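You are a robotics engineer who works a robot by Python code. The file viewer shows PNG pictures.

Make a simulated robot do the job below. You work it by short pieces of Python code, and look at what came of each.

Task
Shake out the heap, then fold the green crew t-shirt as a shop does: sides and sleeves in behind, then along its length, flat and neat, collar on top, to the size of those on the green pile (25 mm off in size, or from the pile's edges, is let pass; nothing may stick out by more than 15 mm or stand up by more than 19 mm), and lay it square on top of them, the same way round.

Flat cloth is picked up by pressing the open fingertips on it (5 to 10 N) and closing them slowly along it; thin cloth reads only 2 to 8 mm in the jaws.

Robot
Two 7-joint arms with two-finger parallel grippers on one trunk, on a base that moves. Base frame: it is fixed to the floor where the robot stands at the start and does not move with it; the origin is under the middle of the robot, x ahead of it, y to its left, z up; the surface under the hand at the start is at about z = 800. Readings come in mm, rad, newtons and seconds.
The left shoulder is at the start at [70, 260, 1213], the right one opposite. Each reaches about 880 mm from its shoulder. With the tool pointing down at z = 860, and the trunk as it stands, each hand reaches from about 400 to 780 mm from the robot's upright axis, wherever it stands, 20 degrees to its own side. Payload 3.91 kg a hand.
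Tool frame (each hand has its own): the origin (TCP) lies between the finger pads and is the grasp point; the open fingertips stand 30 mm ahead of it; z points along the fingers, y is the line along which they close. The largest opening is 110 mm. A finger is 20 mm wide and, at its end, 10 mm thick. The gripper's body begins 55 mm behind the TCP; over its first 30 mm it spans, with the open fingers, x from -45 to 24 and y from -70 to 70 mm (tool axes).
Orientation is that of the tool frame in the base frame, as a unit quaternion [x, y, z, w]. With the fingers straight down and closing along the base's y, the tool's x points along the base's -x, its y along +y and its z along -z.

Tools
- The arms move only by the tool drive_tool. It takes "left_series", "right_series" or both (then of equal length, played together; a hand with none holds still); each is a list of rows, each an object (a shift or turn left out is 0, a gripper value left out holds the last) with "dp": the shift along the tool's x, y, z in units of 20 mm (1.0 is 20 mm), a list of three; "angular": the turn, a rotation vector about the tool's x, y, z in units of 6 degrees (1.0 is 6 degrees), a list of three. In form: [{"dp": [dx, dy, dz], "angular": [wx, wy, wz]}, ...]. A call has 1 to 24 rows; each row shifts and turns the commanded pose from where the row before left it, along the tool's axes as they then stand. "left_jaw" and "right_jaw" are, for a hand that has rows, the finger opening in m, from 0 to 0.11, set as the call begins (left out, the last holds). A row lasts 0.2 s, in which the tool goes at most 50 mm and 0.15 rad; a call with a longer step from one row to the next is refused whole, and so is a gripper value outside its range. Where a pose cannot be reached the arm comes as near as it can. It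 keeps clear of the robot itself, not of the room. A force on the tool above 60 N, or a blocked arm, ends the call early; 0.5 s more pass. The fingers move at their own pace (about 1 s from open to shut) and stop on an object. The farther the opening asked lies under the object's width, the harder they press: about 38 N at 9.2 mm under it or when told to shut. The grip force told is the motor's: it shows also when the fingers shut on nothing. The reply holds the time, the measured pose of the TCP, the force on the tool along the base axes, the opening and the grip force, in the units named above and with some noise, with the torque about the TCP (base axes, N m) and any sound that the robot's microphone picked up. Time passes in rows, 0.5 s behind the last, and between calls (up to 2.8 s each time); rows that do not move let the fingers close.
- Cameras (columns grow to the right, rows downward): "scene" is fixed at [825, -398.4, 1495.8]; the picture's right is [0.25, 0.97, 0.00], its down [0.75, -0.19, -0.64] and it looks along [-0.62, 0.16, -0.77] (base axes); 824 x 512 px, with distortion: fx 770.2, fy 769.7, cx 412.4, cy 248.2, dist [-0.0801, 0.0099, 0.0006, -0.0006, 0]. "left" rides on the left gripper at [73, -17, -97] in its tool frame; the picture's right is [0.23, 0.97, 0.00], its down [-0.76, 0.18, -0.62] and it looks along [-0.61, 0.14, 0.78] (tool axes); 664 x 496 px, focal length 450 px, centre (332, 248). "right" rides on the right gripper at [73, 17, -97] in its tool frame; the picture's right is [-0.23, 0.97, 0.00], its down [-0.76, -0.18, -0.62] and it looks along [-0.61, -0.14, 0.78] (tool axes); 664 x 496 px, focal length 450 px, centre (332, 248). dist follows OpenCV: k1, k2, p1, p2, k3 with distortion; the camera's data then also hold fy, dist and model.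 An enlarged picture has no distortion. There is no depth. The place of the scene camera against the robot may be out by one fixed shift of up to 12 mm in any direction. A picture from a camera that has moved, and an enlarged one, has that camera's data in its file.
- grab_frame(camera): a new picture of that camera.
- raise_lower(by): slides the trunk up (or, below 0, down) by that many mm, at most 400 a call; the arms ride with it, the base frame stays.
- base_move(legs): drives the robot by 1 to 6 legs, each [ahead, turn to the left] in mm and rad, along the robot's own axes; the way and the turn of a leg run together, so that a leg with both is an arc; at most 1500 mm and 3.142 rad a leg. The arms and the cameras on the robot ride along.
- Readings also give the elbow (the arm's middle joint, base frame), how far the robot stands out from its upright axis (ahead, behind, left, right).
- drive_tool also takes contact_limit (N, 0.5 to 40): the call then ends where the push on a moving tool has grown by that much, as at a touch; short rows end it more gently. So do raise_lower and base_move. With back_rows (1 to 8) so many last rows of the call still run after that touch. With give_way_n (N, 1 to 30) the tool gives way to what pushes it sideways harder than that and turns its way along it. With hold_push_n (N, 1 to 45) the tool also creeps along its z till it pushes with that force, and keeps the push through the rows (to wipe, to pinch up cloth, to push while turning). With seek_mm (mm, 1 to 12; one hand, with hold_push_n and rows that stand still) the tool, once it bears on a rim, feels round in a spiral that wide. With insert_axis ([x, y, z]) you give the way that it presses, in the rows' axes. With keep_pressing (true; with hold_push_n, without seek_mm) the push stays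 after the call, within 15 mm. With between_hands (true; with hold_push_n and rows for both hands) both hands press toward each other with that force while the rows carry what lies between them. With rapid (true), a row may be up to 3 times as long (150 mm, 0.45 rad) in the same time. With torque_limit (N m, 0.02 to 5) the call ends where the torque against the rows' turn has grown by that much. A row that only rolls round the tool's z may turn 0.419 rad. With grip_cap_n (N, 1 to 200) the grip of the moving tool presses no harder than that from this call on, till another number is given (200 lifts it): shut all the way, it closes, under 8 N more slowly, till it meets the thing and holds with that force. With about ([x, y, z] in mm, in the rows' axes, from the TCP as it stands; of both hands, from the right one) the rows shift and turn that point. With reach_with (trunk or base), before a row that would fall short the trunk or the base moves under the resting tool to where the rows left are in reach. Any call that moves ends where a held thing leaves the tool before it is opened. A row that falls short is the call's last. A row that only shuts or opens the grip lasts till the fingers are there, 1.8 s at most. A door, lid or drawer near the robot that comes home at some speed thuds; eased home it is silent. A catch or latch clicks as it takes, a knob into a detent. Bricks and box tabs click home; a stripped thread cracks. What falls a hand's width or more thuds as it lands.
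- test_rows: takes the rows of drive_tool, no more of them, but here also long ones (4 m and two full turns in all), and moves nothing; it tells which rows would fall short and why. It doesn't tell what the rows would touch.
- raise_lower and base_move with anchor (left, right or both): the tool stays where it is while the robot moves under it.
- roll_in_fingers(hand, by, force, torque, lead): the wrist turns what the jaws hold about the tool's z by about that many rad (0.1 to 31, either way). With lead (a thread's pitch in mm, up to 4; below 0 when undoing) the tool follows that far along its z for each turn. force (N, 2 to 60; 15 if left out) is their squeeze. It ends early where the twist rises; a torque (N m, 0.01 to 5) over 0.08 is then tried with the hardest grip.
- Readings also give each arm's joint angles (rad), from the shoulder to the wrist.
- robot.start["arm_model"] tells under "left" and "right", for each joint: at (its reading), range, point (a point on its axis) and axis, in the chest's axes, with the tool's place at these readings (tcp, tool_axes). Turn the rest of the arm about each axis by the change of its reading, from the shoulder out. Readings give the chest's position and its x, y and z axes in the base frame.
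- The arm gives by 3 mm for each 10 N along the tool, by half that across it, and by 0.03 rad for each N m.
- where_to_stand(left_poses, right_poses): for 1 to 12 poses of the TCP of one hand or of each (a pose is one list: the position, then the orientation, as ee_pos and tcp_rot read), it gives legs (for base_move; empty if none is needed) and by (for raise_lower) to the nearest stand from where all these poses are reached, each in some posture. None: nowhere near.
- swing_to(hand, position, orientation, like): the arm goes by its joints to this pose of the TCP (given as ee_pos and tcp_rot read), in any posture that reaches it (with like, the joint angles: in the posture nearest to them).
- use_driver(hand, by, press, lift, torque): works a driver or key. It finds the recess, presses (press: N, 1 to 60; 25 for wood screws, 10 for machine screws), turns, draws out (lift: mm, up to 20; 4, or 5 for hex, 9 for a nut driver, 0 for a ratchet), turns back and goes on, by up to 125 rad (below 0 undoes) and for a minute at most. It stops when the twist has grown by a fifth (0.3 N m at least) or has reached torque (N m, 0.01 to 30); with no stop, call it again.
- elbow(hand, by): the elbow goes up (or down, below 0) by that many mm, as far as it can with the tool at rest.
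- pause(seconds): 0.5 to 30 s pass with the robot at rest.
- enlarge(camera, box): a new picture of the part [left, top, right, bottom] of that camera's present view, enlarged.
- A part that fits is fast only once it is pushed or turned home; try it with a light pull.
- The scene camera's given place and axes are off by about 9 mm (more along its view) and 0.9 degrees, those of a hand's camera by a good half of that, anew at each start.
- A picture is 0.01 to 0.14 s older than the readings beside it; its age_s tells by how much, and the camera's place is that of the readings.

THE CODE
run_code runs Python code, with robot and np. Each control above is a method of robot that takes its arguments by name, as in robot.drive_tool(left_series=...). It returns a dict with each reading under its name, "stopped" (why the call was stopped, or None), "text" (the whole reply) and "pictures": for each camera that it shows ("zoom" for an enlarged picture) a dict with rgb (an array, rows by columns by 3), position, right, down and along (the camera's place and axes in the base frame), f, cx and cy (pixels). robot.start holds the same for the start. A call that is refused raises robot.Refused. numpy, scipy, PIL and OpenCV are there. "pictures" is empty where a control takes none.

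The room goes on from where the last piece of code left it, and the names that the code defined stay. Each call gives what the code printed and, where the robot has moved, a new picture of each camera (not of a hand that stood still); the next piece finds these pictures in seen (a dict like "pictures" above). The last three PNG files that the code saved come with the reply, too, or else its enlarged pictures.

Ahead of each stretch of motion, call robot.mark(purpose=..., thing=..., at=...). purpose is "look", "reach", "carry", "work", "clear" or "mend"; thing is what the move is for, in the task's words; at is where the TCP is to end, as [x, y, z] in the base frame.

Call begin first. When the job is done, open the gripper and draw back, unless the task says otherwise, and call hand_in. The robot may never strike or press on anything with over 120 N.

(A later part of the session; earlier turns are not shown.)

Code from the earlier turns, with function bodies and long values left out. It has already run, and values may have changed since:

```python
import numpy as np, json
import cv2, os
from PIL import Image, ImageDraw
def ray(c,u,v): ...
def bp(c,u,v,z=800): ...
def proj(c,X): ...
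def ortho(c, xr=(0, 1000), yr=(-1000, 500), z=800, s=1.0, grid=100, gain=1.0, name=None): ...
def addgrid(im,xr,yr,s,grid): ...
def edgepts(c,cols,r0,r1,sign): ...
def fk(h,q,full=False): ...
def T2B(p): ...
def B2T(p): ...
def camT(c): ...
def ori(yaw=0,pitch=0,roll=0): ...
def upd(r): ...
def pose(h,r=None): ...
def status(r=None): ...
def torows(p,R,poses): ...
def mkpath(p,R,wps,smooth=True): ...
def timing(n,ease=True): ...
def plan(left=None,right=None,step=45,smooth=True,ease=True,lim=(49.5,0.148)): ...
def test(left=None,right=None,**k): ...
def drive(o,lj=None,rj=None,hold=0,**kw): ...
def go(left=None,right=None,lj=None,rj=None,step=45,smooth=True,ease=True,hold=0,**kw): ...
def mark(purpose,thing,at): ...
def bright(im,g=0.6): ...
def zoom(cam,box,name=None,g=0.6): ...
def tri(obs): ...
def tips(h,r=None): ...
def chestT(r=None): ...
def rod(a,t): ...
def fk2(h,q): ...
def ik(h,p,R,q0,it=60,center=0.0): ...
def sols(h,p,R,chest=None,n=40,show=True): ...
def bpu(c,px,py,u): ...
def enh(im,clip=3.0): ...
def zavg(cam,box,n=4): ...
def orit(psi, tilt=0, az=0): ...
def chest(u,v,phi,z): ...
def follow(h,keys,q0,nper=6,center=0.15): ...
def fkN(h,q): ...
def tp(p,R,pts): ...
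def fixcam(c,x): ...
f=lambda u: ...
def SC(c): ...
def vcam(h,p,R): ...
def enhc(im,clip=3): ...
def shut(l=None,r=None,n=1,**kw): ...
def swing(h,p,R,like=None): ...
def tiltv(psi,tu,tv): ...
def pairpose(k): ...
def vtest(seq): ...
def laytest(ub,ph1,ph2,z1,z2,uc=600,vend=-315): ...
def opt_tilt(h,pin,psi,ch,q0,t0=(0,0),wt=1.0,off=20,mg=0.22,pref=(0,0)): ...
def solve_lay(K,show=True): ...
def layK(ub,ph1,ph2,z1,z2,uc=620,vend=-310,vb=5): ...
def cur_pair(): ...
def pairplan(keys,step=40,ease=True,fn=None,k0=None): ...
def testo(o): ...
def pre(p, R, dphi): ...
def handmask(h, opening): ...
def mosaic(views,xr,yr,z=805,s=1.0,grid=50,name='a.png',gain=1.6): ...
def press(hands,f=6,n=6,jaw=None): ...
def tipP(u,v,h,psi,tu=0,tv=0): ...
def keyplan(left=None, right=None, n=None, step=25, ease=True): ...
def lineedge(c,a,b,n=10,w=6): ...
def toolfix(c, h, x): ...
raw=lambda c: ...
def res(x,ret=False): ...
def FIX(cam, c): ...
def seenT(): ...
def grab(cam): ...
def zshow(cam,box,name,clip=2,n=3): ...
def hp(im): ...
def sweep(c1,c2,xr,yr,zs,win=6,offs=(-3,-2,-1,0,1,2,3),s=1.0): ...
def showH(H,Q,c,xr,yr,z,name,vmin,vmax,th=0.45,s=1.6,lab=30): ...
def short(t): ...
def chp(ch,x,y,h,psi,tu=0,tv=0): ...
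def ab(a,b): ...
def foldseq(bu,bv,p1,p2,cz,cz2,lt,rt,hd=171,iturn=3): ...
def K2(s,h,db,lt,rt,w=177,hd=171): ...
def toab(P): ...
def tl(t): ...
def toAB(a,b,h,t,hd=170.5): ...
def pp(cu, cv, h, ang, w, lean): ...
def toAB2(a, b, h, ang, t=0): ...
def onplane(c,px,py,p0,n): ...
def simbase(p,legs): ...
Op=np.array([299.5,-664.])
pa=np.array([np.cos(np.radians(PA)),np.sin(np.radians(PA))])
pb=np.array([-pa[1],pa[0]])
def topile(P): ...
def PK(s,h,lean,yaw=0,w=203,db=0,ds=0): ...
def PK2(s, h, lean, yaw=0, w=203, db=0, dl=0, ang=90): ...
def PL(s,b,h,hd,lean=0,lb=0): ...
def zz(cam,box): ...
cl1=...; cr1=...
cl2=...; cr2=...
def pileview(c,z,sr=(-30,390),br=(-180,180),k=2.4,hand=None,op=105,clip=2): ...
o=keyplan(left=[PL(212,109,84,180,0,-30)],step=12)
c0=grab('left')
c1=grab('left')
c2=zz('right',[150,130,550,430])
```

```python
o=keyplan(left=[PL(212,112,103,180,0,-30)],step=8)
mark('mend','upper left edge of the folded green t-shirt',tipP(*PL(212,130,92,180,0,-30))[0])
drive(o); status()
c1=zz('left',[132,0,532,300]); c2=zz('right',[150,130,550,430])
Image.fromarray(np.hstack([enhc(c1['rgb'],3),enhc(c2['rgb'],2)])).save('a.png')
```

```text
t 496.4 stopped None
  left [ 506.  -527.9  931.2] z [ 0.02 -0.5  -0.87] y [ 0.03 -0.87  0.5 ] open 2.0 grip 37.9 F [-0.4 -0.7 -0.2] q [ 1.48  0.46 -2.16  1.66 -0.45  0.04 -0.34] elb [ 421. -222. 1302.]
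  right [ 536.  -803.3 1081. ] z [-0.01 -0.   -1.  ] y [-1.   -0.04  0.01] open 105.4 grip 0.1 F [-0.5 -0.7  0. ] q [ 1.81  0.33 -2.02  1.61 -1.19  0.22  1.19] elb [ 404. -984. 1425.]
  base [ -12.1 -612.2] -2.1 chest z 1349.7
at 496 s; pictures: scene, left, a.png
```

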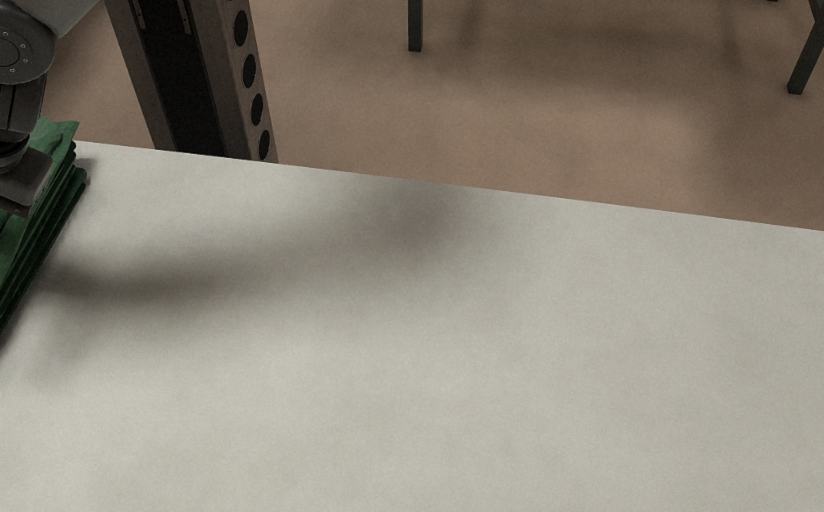

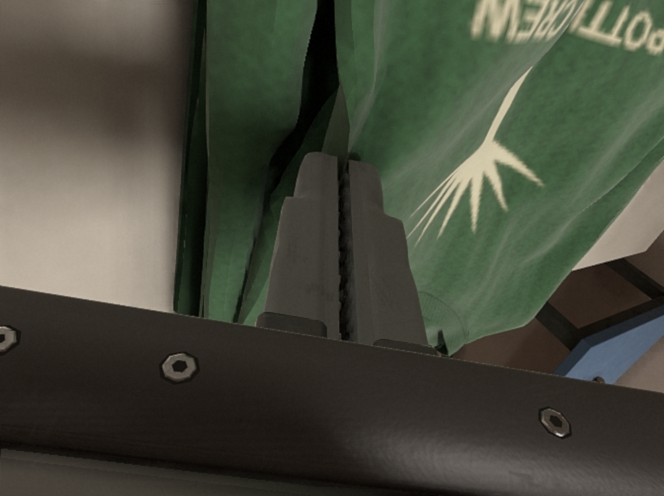

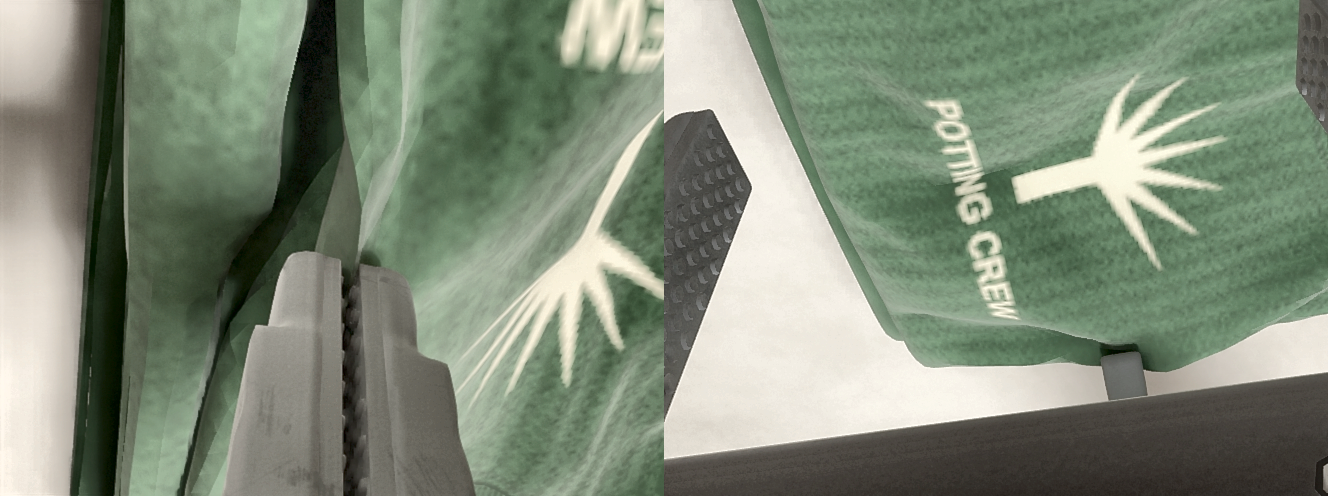

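```python
cl4=zz('left',[0,0,664,496]); cr4=zz('right',[0,0,664,496])
print(topile(cl4['position']),cl4['position'][2])
Image.fromarray(np.hstack([pileview(cl4,868,sr=(100,360),br=(0,180),k=3),pileview(cl4,850,sr=(100,360),br=(0,180),k=3)])).save('a.png')
Image.fromarray(np.hstack([pileview(cr2,885,k=2),pileview(cr4,885,k=2)])).save('b.png')
```

```text
[284. 194.] 1007.4108835648856
at 496 s; pictures: a.png, b.png
```

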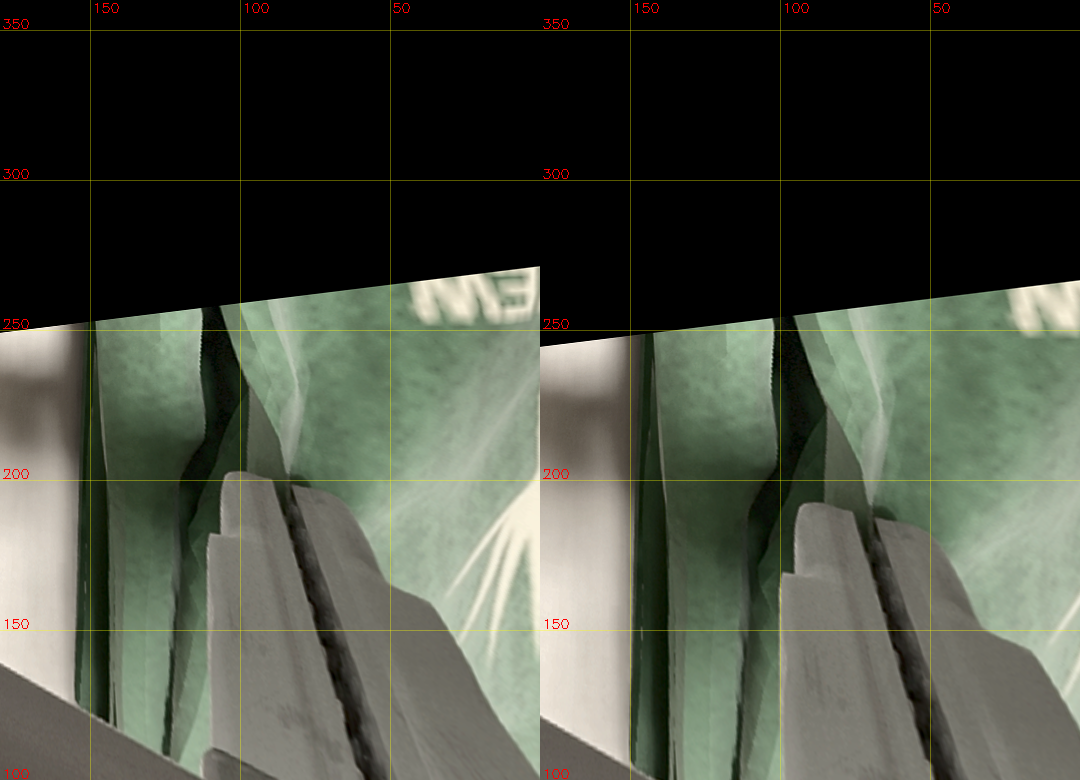

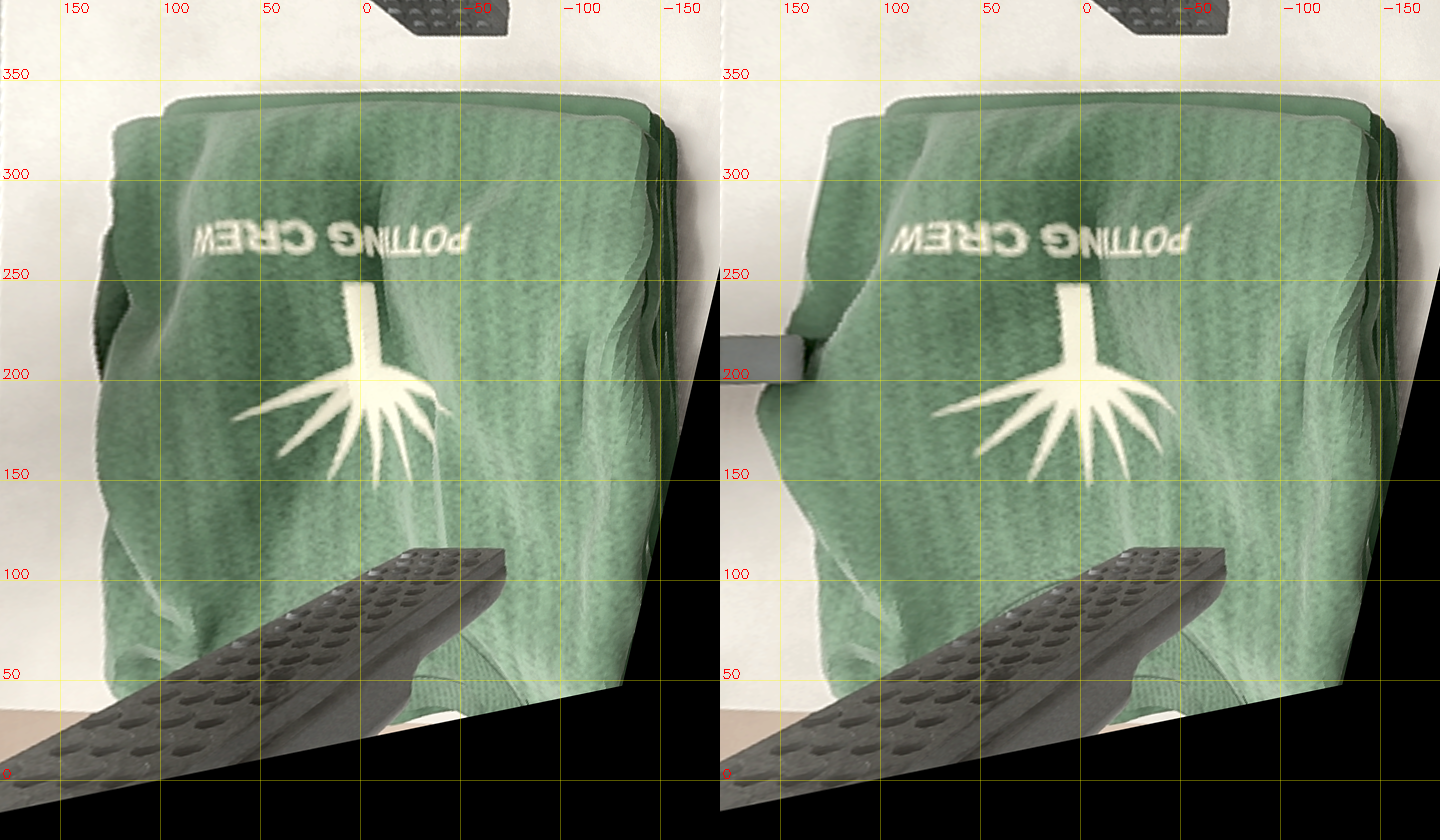

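```python
o=keyplan(left=[PL(213,124,102,180,0,-32),PL(214,132,91,180,0,-36)],step=6)
mark('mend','upper left edge of the folded green t-shirt',tipP(*PL(214,132,91,180,0,-36))[0])
drive(o); status()
cl5=zz('left',[0,0,664,496]); cr5=zz('right',[0,0,664,496])
Image.fromarray(np.hstack([pileview(cr4,885,k=2),pileview(cr5,885,k=2)])).save('b.png')
Image.fromarray(enhc(cl5['rgb'],3)).save('a.png')
```

```text
t 498.0 stopped None
  left [ 507.  -506.   917.4] z [ 0.03 -0.59 -0.8 ] y [ 0.04 -0.8   0.59] open 2.0 grip 38.0 F [-0.5 -0.8 -0.6] q [ 1.41  0.55 -2.15  1.63 -0.34  0.11 -0.45] elb [ 403. -191. 1280.]
  right [ 536.  -803.4 1081. ] z [-0.01 -0.   -1.  ] y [-1.   -0.04  0.01] open 105.4 grip 0.0 F [-0.5 -0.4  0. ] q [ 1.81  0.33 -2.02  1.61 -1.19  0.22  1.19] elb [ 404. -984. 1425.]
  base [ -12.1 -612.2] -2.1 chest z 1349.7
at 498 s; pictures: scene, left, b.png, a.png
```

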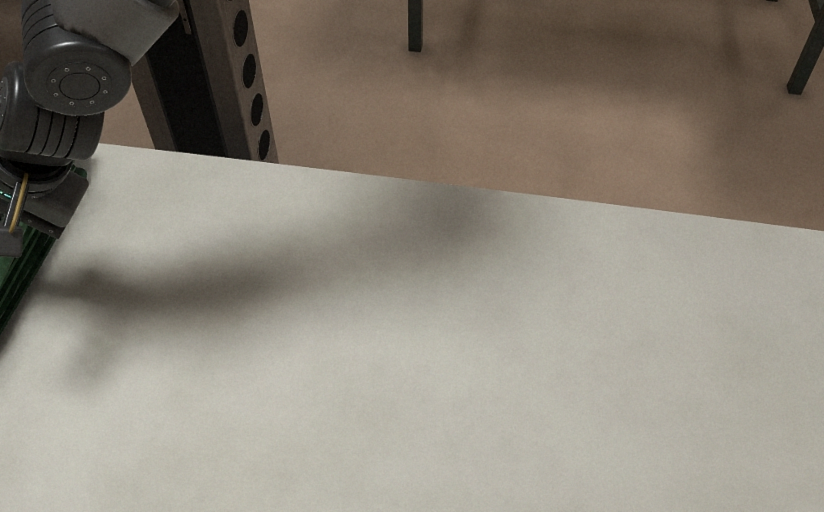

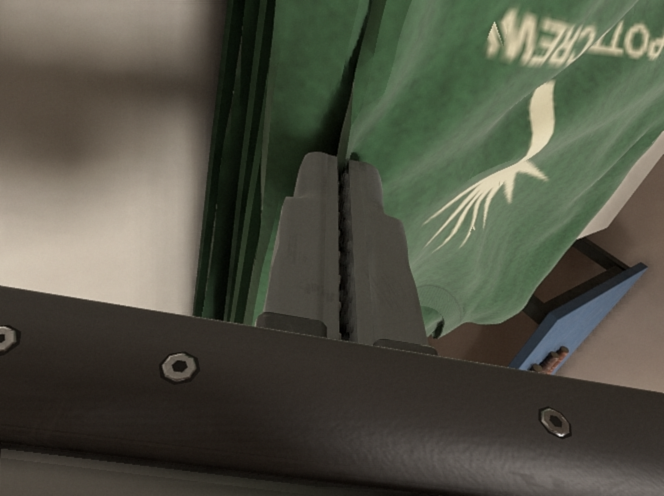

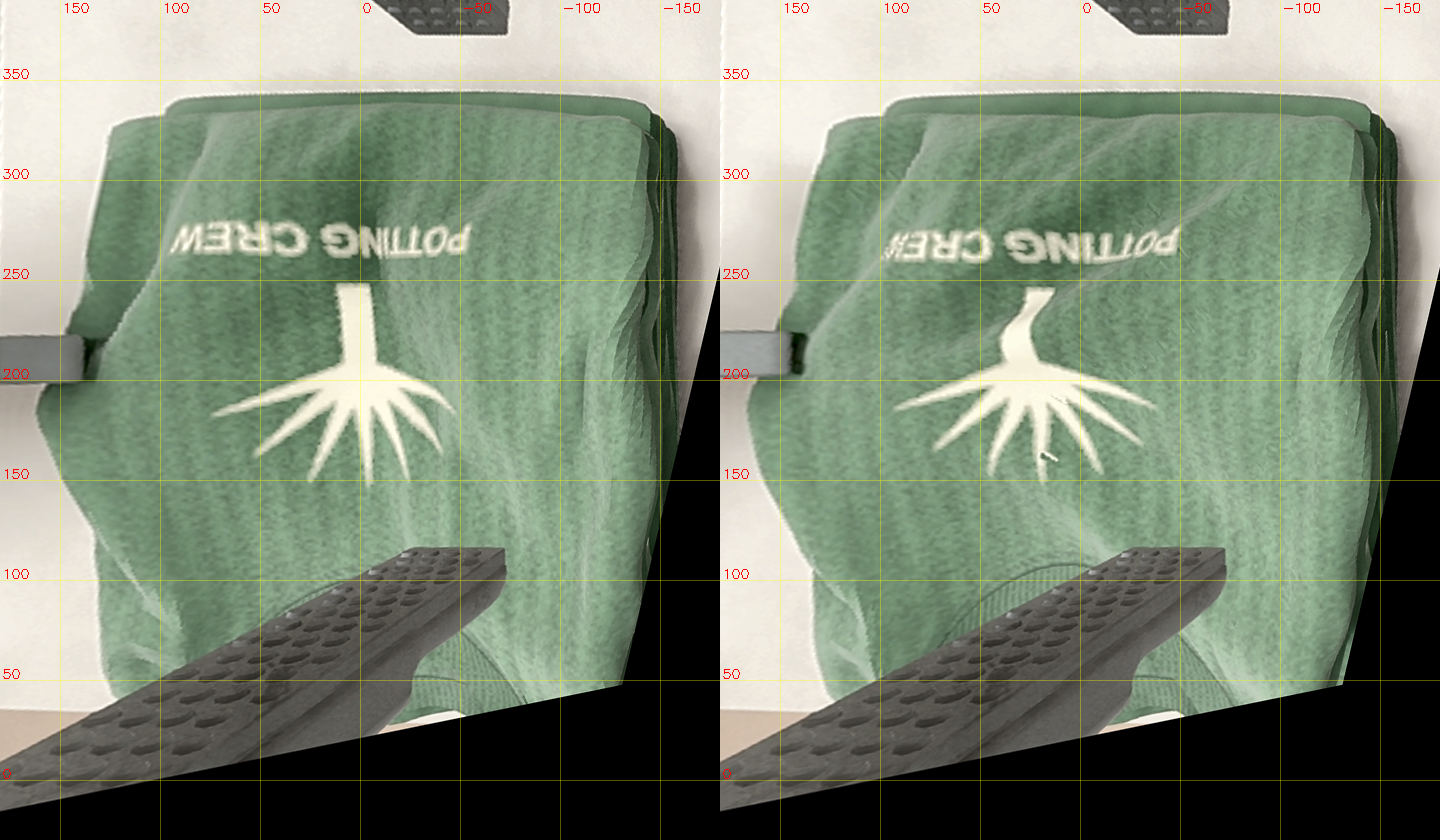

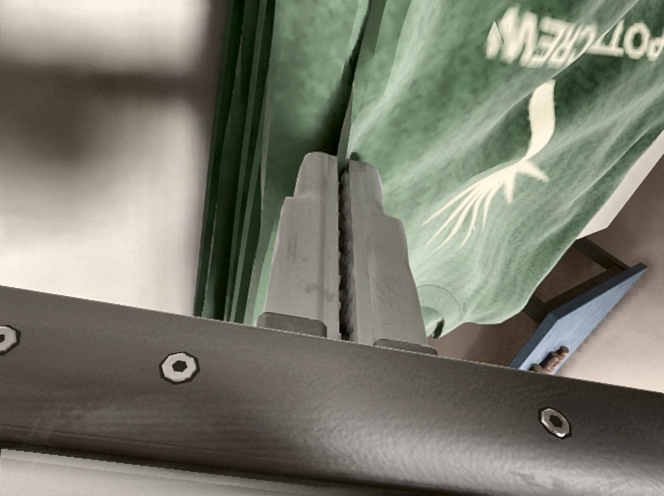

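```python
mark('clear','folded green t-shirt',tipP(*PL(130,145,250,270))[0])
shut(l=18); 
o=keyplan(left=[PL(214,152,122,180,0,-34),PL(185,155,195,220,0,-15),PL(130,145,250,270,0,0)],step=26)
if testo(o):
    drive(o); status()
    cl6=zz('left',[0,0,664,496]); cr6=zz('right',[0,0,664,496])
    Image.fromarray(np.hstack([pileview(cl1,880,k=2),pileview(cl6,880,k=2)])).save('a.png')
    Image.fromarray(np.hstack([pileview(cr2,885,k=2),pileview(cr6,885,k=2)])).save('b.png')
```

```text
19 rows: every row is in reach
t 503.2 stopped None
  left [ 423.2 -513.8 1082.1] z [ 0.  0. -1.] y [1.   0.05 0.  ] open 18.0 grip 0.1 F [ 0.1 -0.5 -0.8] q [ 1.86  0.26 -2.    2.08 -1.14  0.08  1.87] elb [ 431. -300. 1445.]
  right [ 536.  -803.3 1081. ] z [-0.01 -0.   -1.  ] y [-1.   -0.04  0.01] open 105.4 grip 0.1 F [-0.5 -0.7  0.2] q [ 1.81  0.33 -2.02  1.61 -1.19  0.22  1.19] elb [ 404. -984. 1425.]
  base [ -12.1 -612.2] -2.1 chest z 1349.4
at 503 s; pictures: scene, left, a.png, b.png
```

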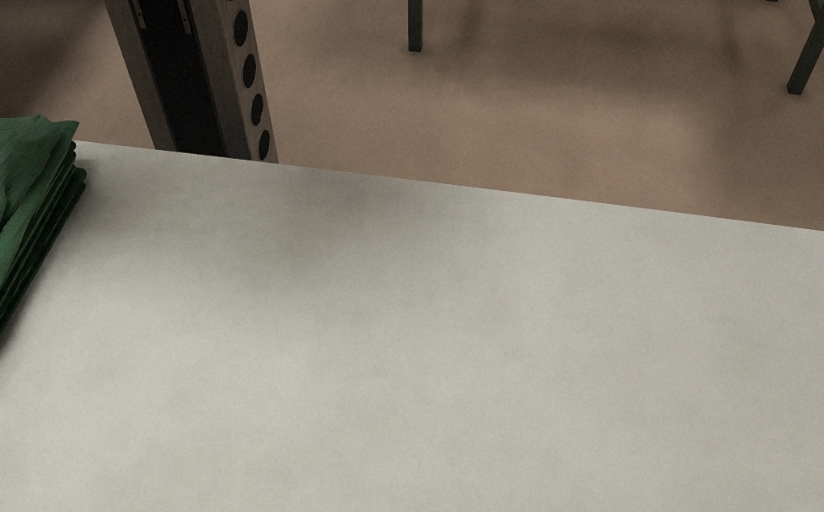

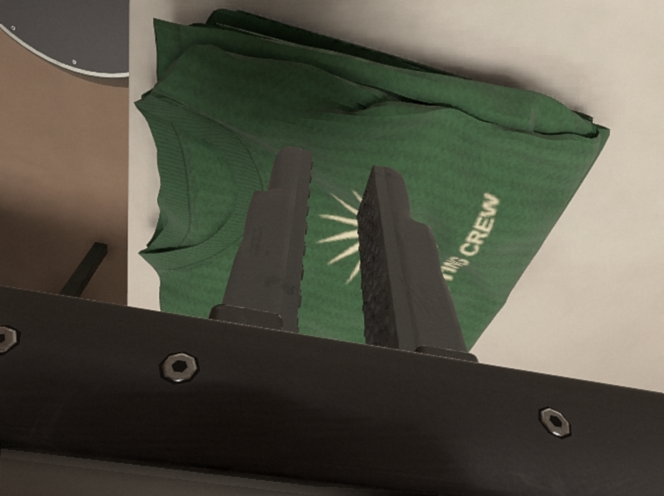

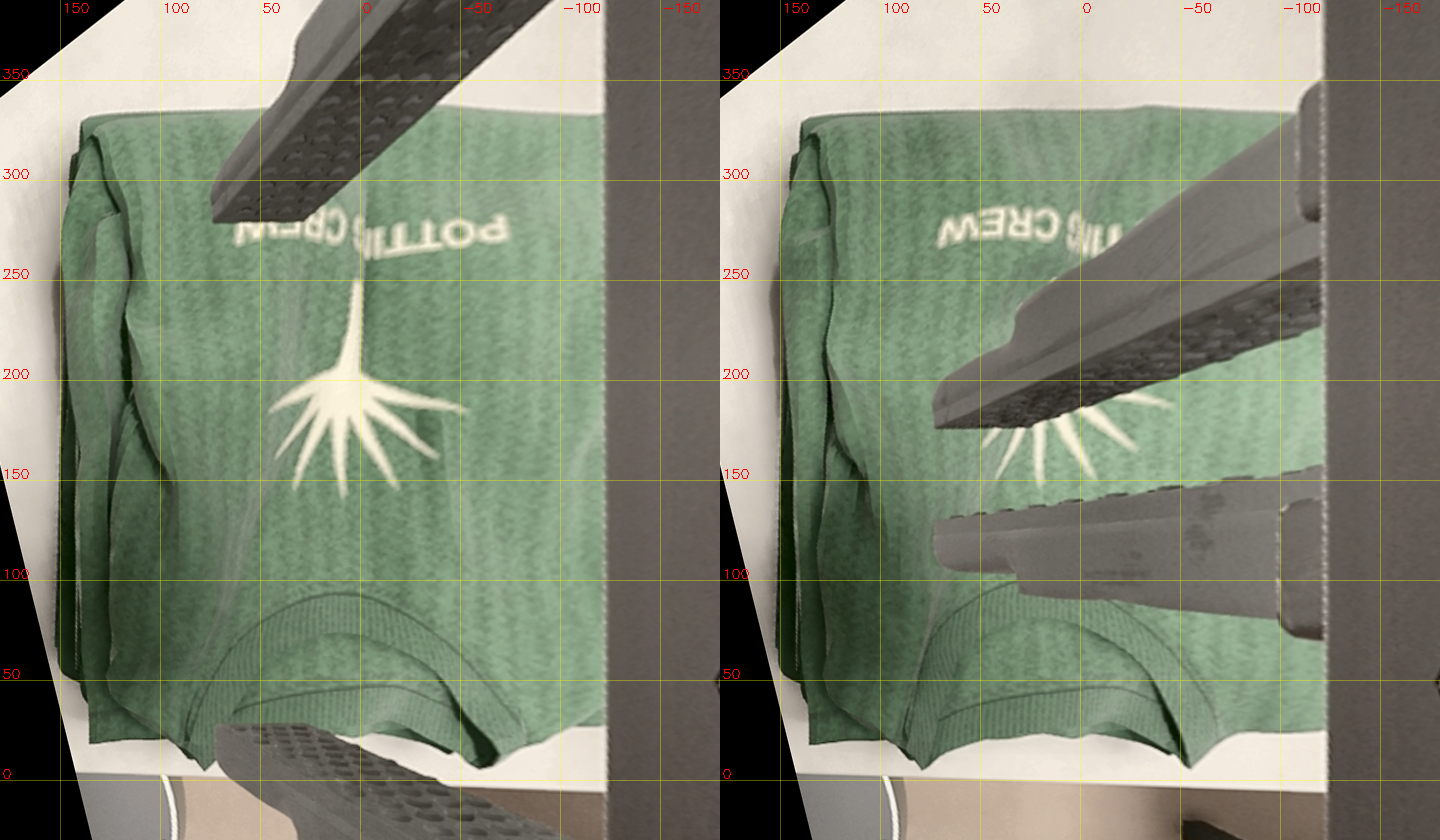

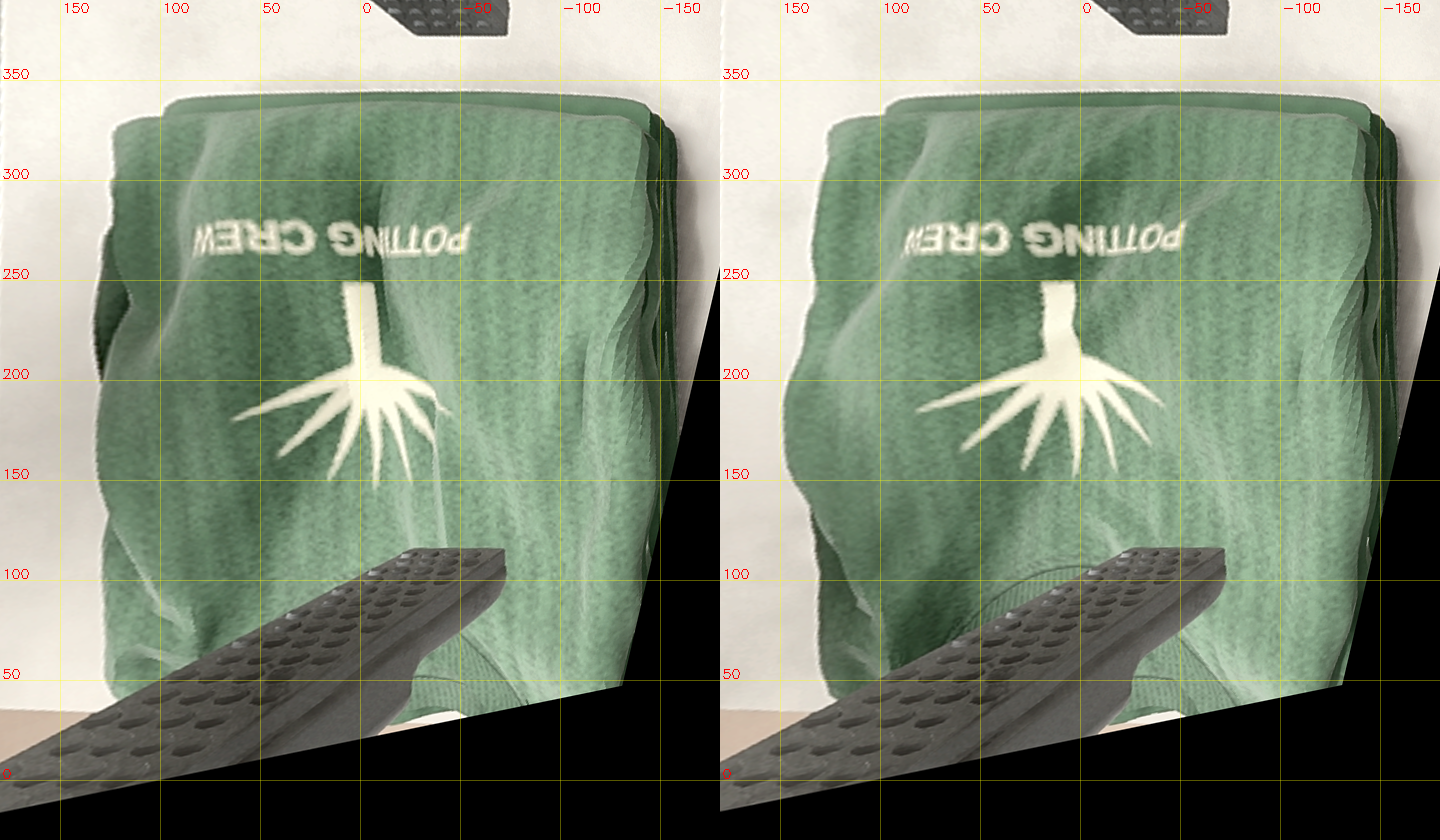

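```python
LA6=zz('left',[120,0,400,210]); LB6=zz('left',[350,20,630,230])
o=keyplan(left=[PL(215,148,250,270,0,0)],right=[PL(135,-145,250,90,0,0)],step=22)
if testo(o):
    mark('look','top of the folded green t-shirt',tipP(*PL(215,148,250,270))[0])
    drive(o,lj=105,hold=1); status()
    cl7=zz('left',[0,0,664,496]); cr7=zz('right',[0,0,664,496])
    Image.fromarray(np.hstack([pileview(cl7,880,k=2),pileview(cr7,880,k=2)])).save('a.png')
    ur=(290,660); vr=(-830,-490); zs_=np.arange(845,930,1.0)
    HL,QL=sweep(cl6,cl7,ur,vr,zs_,win=5); showH(HL-56,QL,cl7,ur,vr,890,'b.png',801,871,s=1.9,lab=22)
    HR,QR=sweep(cr6,cr7,ur,vr,zs_,win=5); showH(HR-56,QR,cr7,ur,vr,890,'c.png',801,871,s=1.9,lab=22)
```

```text
5 rows: every row is in reach
t 504.9 stopped None
  left [ 508.  -508.1 1081.6] z [-0.  0. -1.] y [ 1.    0.04 -0.  ] open 104.6 grip 0.0 F [-0.1 -0.4 -0.2] q [ 1.84  0.25 -2.04  1.75 -1.14  0.2   1.56] elb [ 434. -301. 1438.]
  right [ 440.1 -803.9 1082.4] z [-0.    0.01 -1.  ] y [-1.   -0.04  0.  ] open 105.4 grip 0.0 F [-0.2 -0.3  0.5] q [ 1.83  0.44 -1.97  2.04 -1.2   0.08  1.5 ] elb [  388. -1021.  1429.]
  base [ -12.1 -612.2] -2.1 chest z 1349.7
offset 0 score 0.61 parallax 0.29
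offset 0 score 0.71 parallax 0.34
at 505 s; pictures: scene, right, left, a.png, b.png, c.png
```

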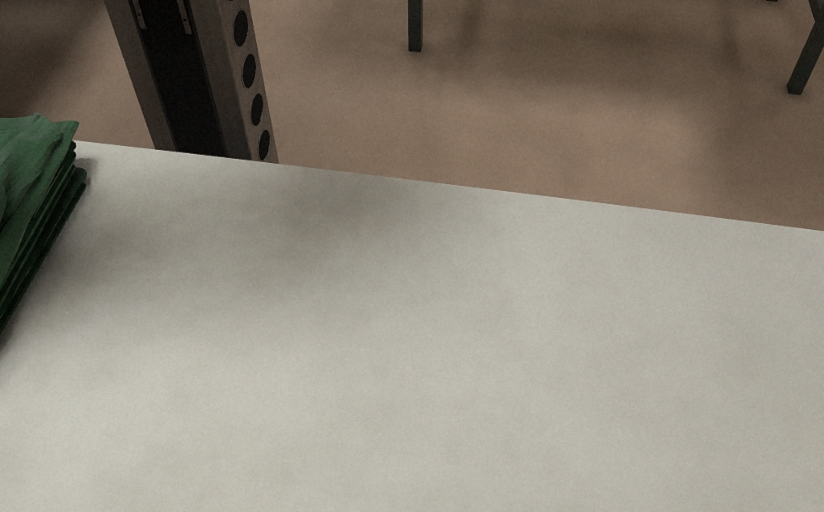

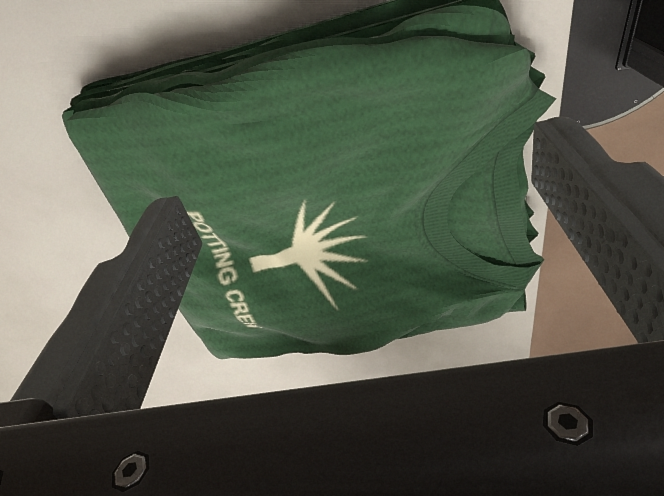

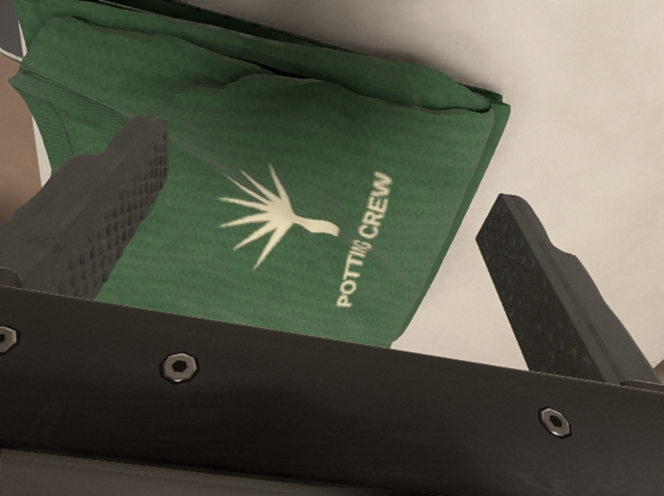

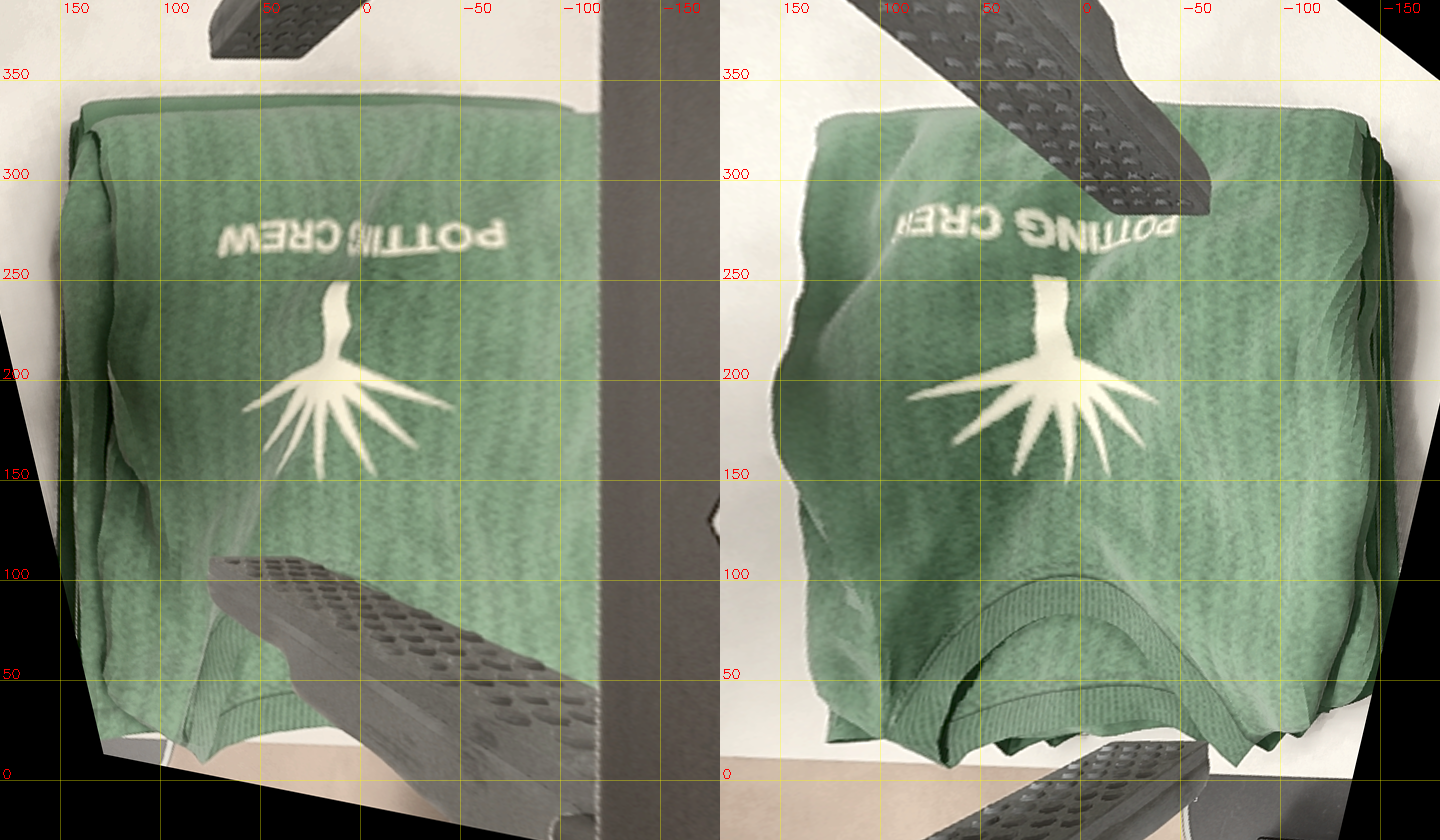

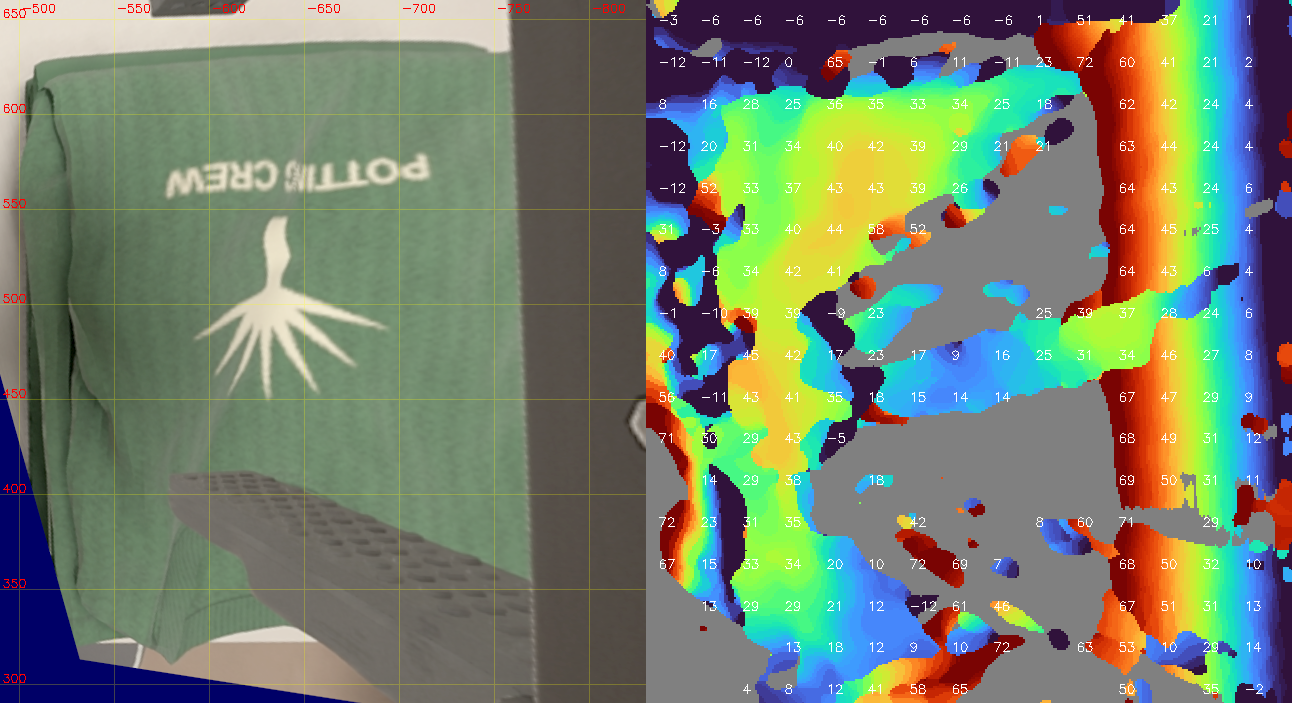

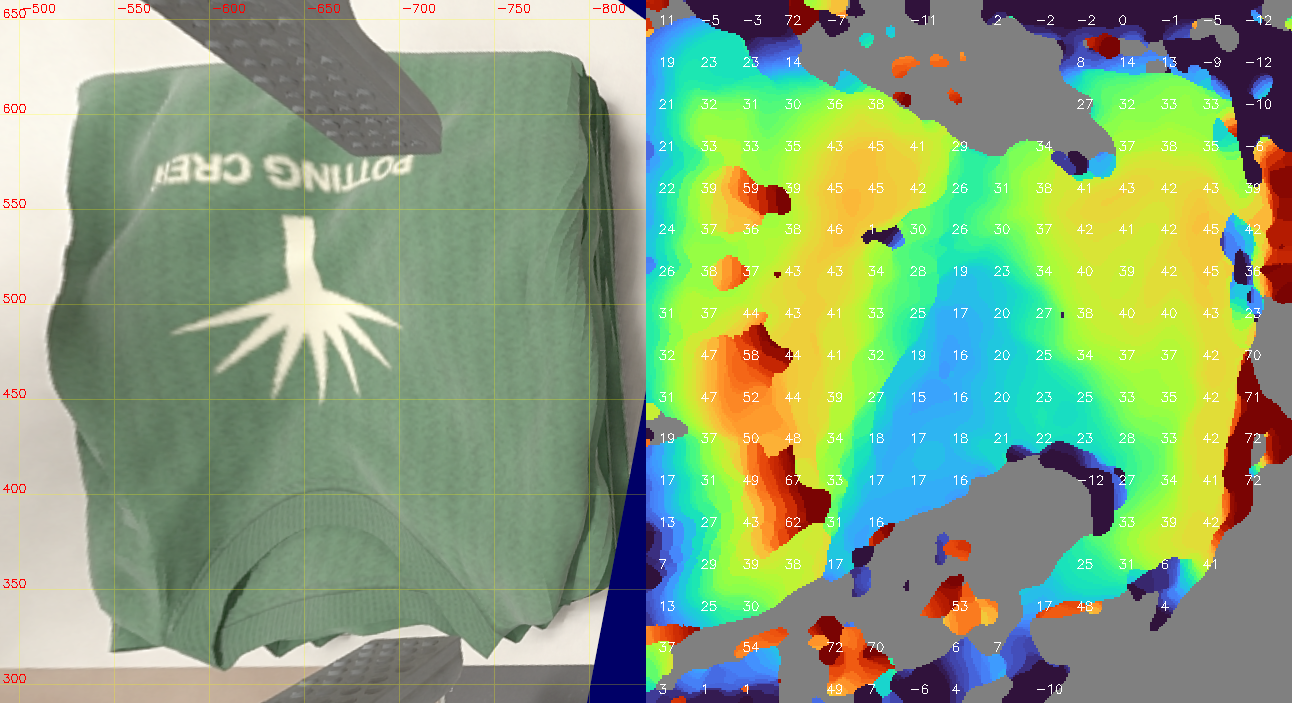

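```python
RA7=zz('right',[370,0,570,150]); RA7b=zz('right',[290,0,570,210])
Image.fromarray(cv2.resize(enhc(RA7['rgb'],3),None,fx=2,fy=2,interpolation=cv2.INTER_CUBIC)).save('a.png')
sc=zz('scene',[0,90,140,177])
Image.fromarray(enhc(sc['rgb'],3)).save('b.png')
Image.fromarray(np.hstack([pileview(RA7b,852,sr=(-10,200),br=(-170,-40),k=4.5,clip=3),pileview(RA7b,880,sr=(-10,200),br=(-170,-40),k=4.5,clip=3)])).save('c.png')
```

```text
at 505 s; pictures: a.png, b.png, c.png
```

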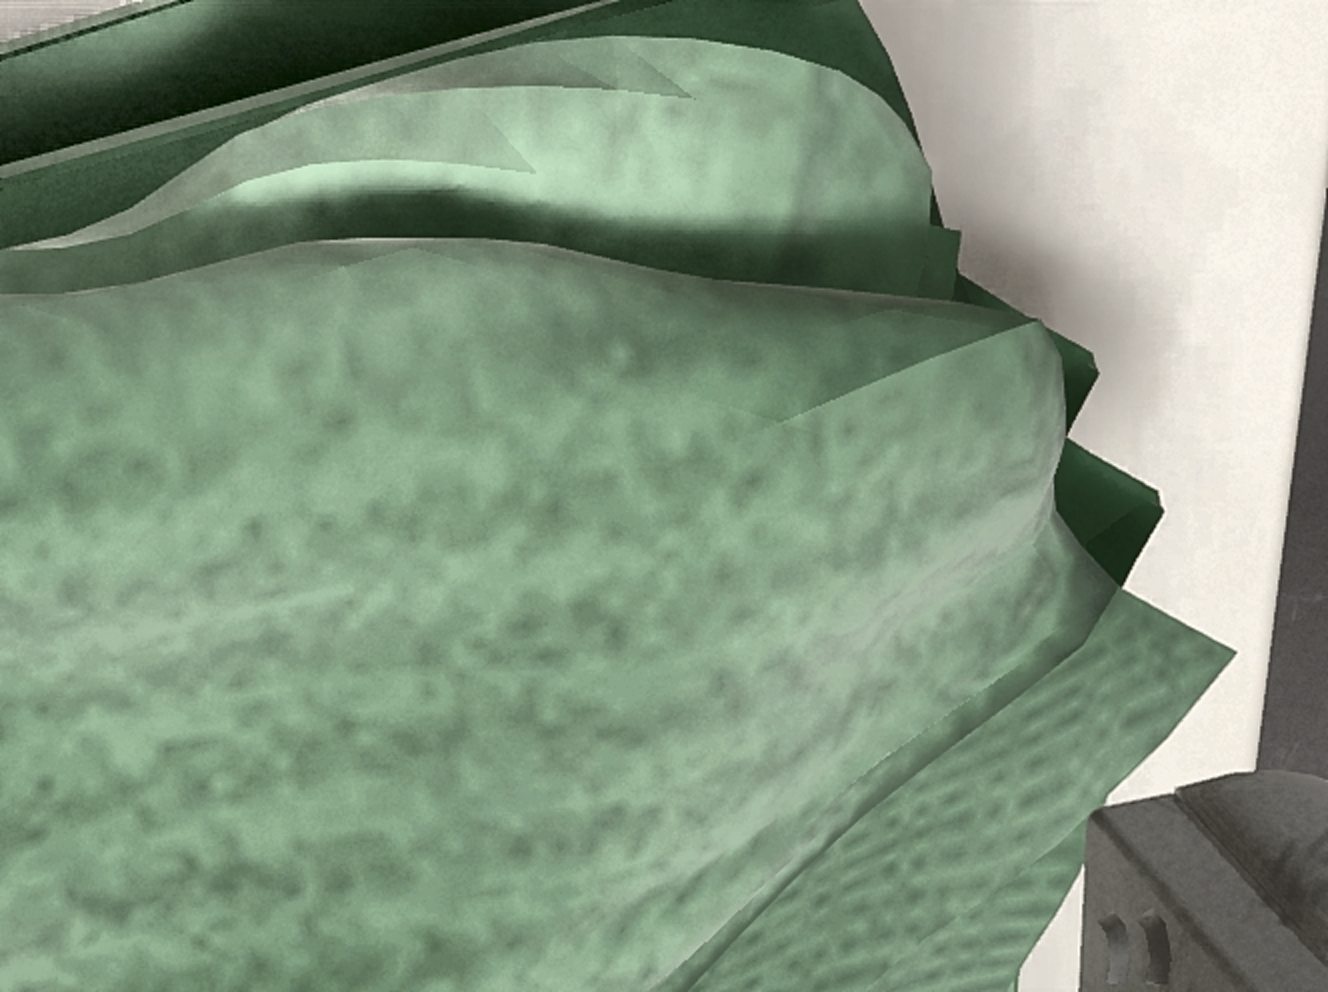

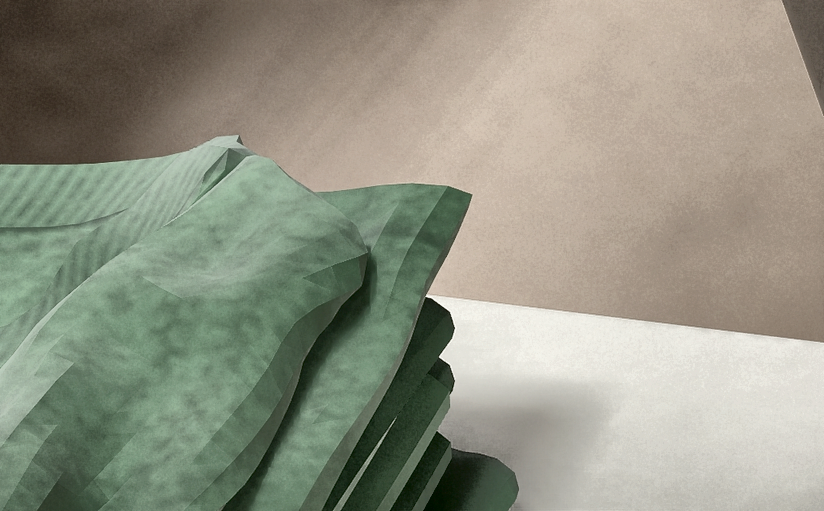

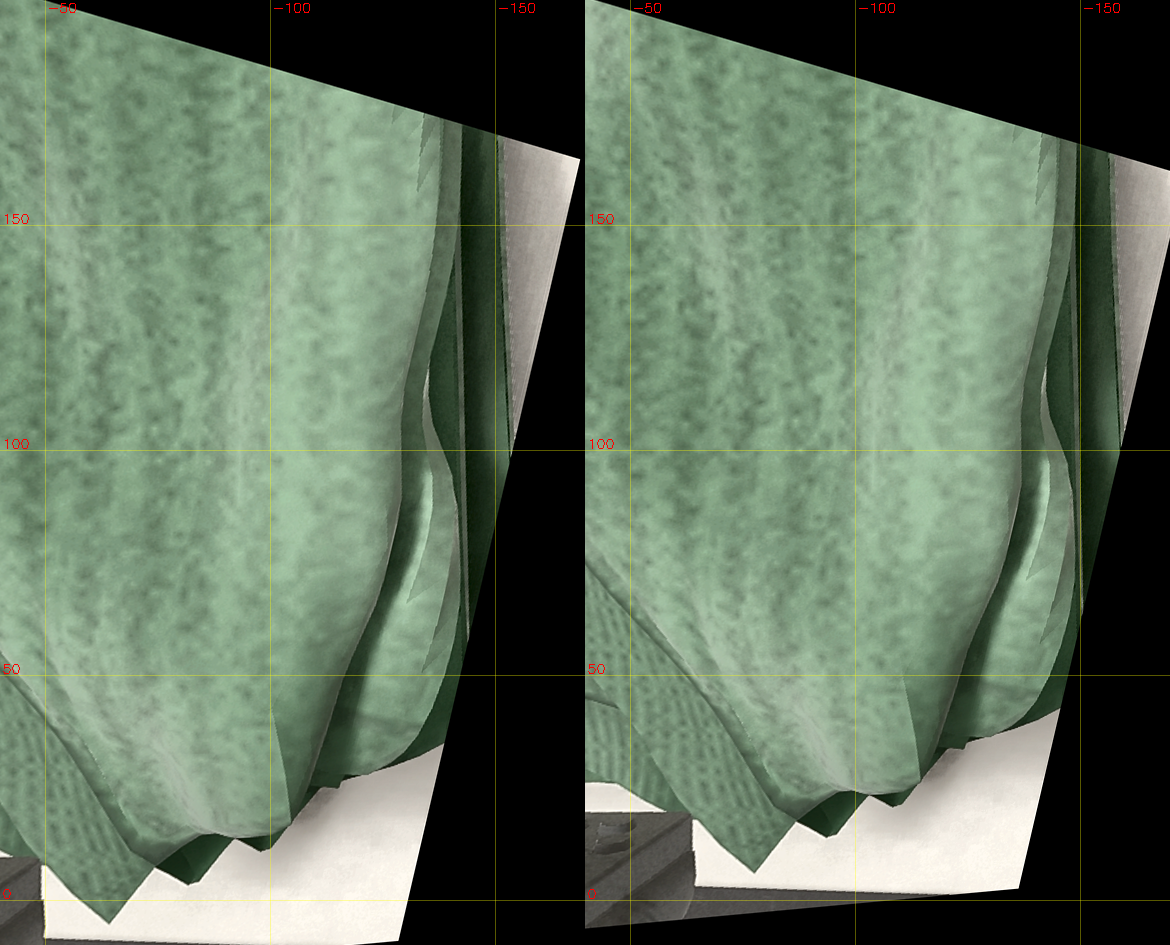

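```python
kL=lambda h:PL(190,102,h,254,0,0); kR=lambda h:PL(125,-112,h,88,0,0)
o=keyplan(left=[kL(130),kL(76)],right=[kR(130),kR(76)],step=22)
p,R=tipP(*kL(76)); print([topile(p+R[:,1]*d) for d in (-34,34)]); p,R=tipP(*kR(76)); print([topile(p+R[:,1]*d) for d in (-38,38)])
testo(o)
```

```text
[array([157., 111.]), array([223.,  93.])]
[array([ 163., -113.]), array([  87., -111.])]
10 rows: every row is in reach
at 505 s; pictures: scene
```

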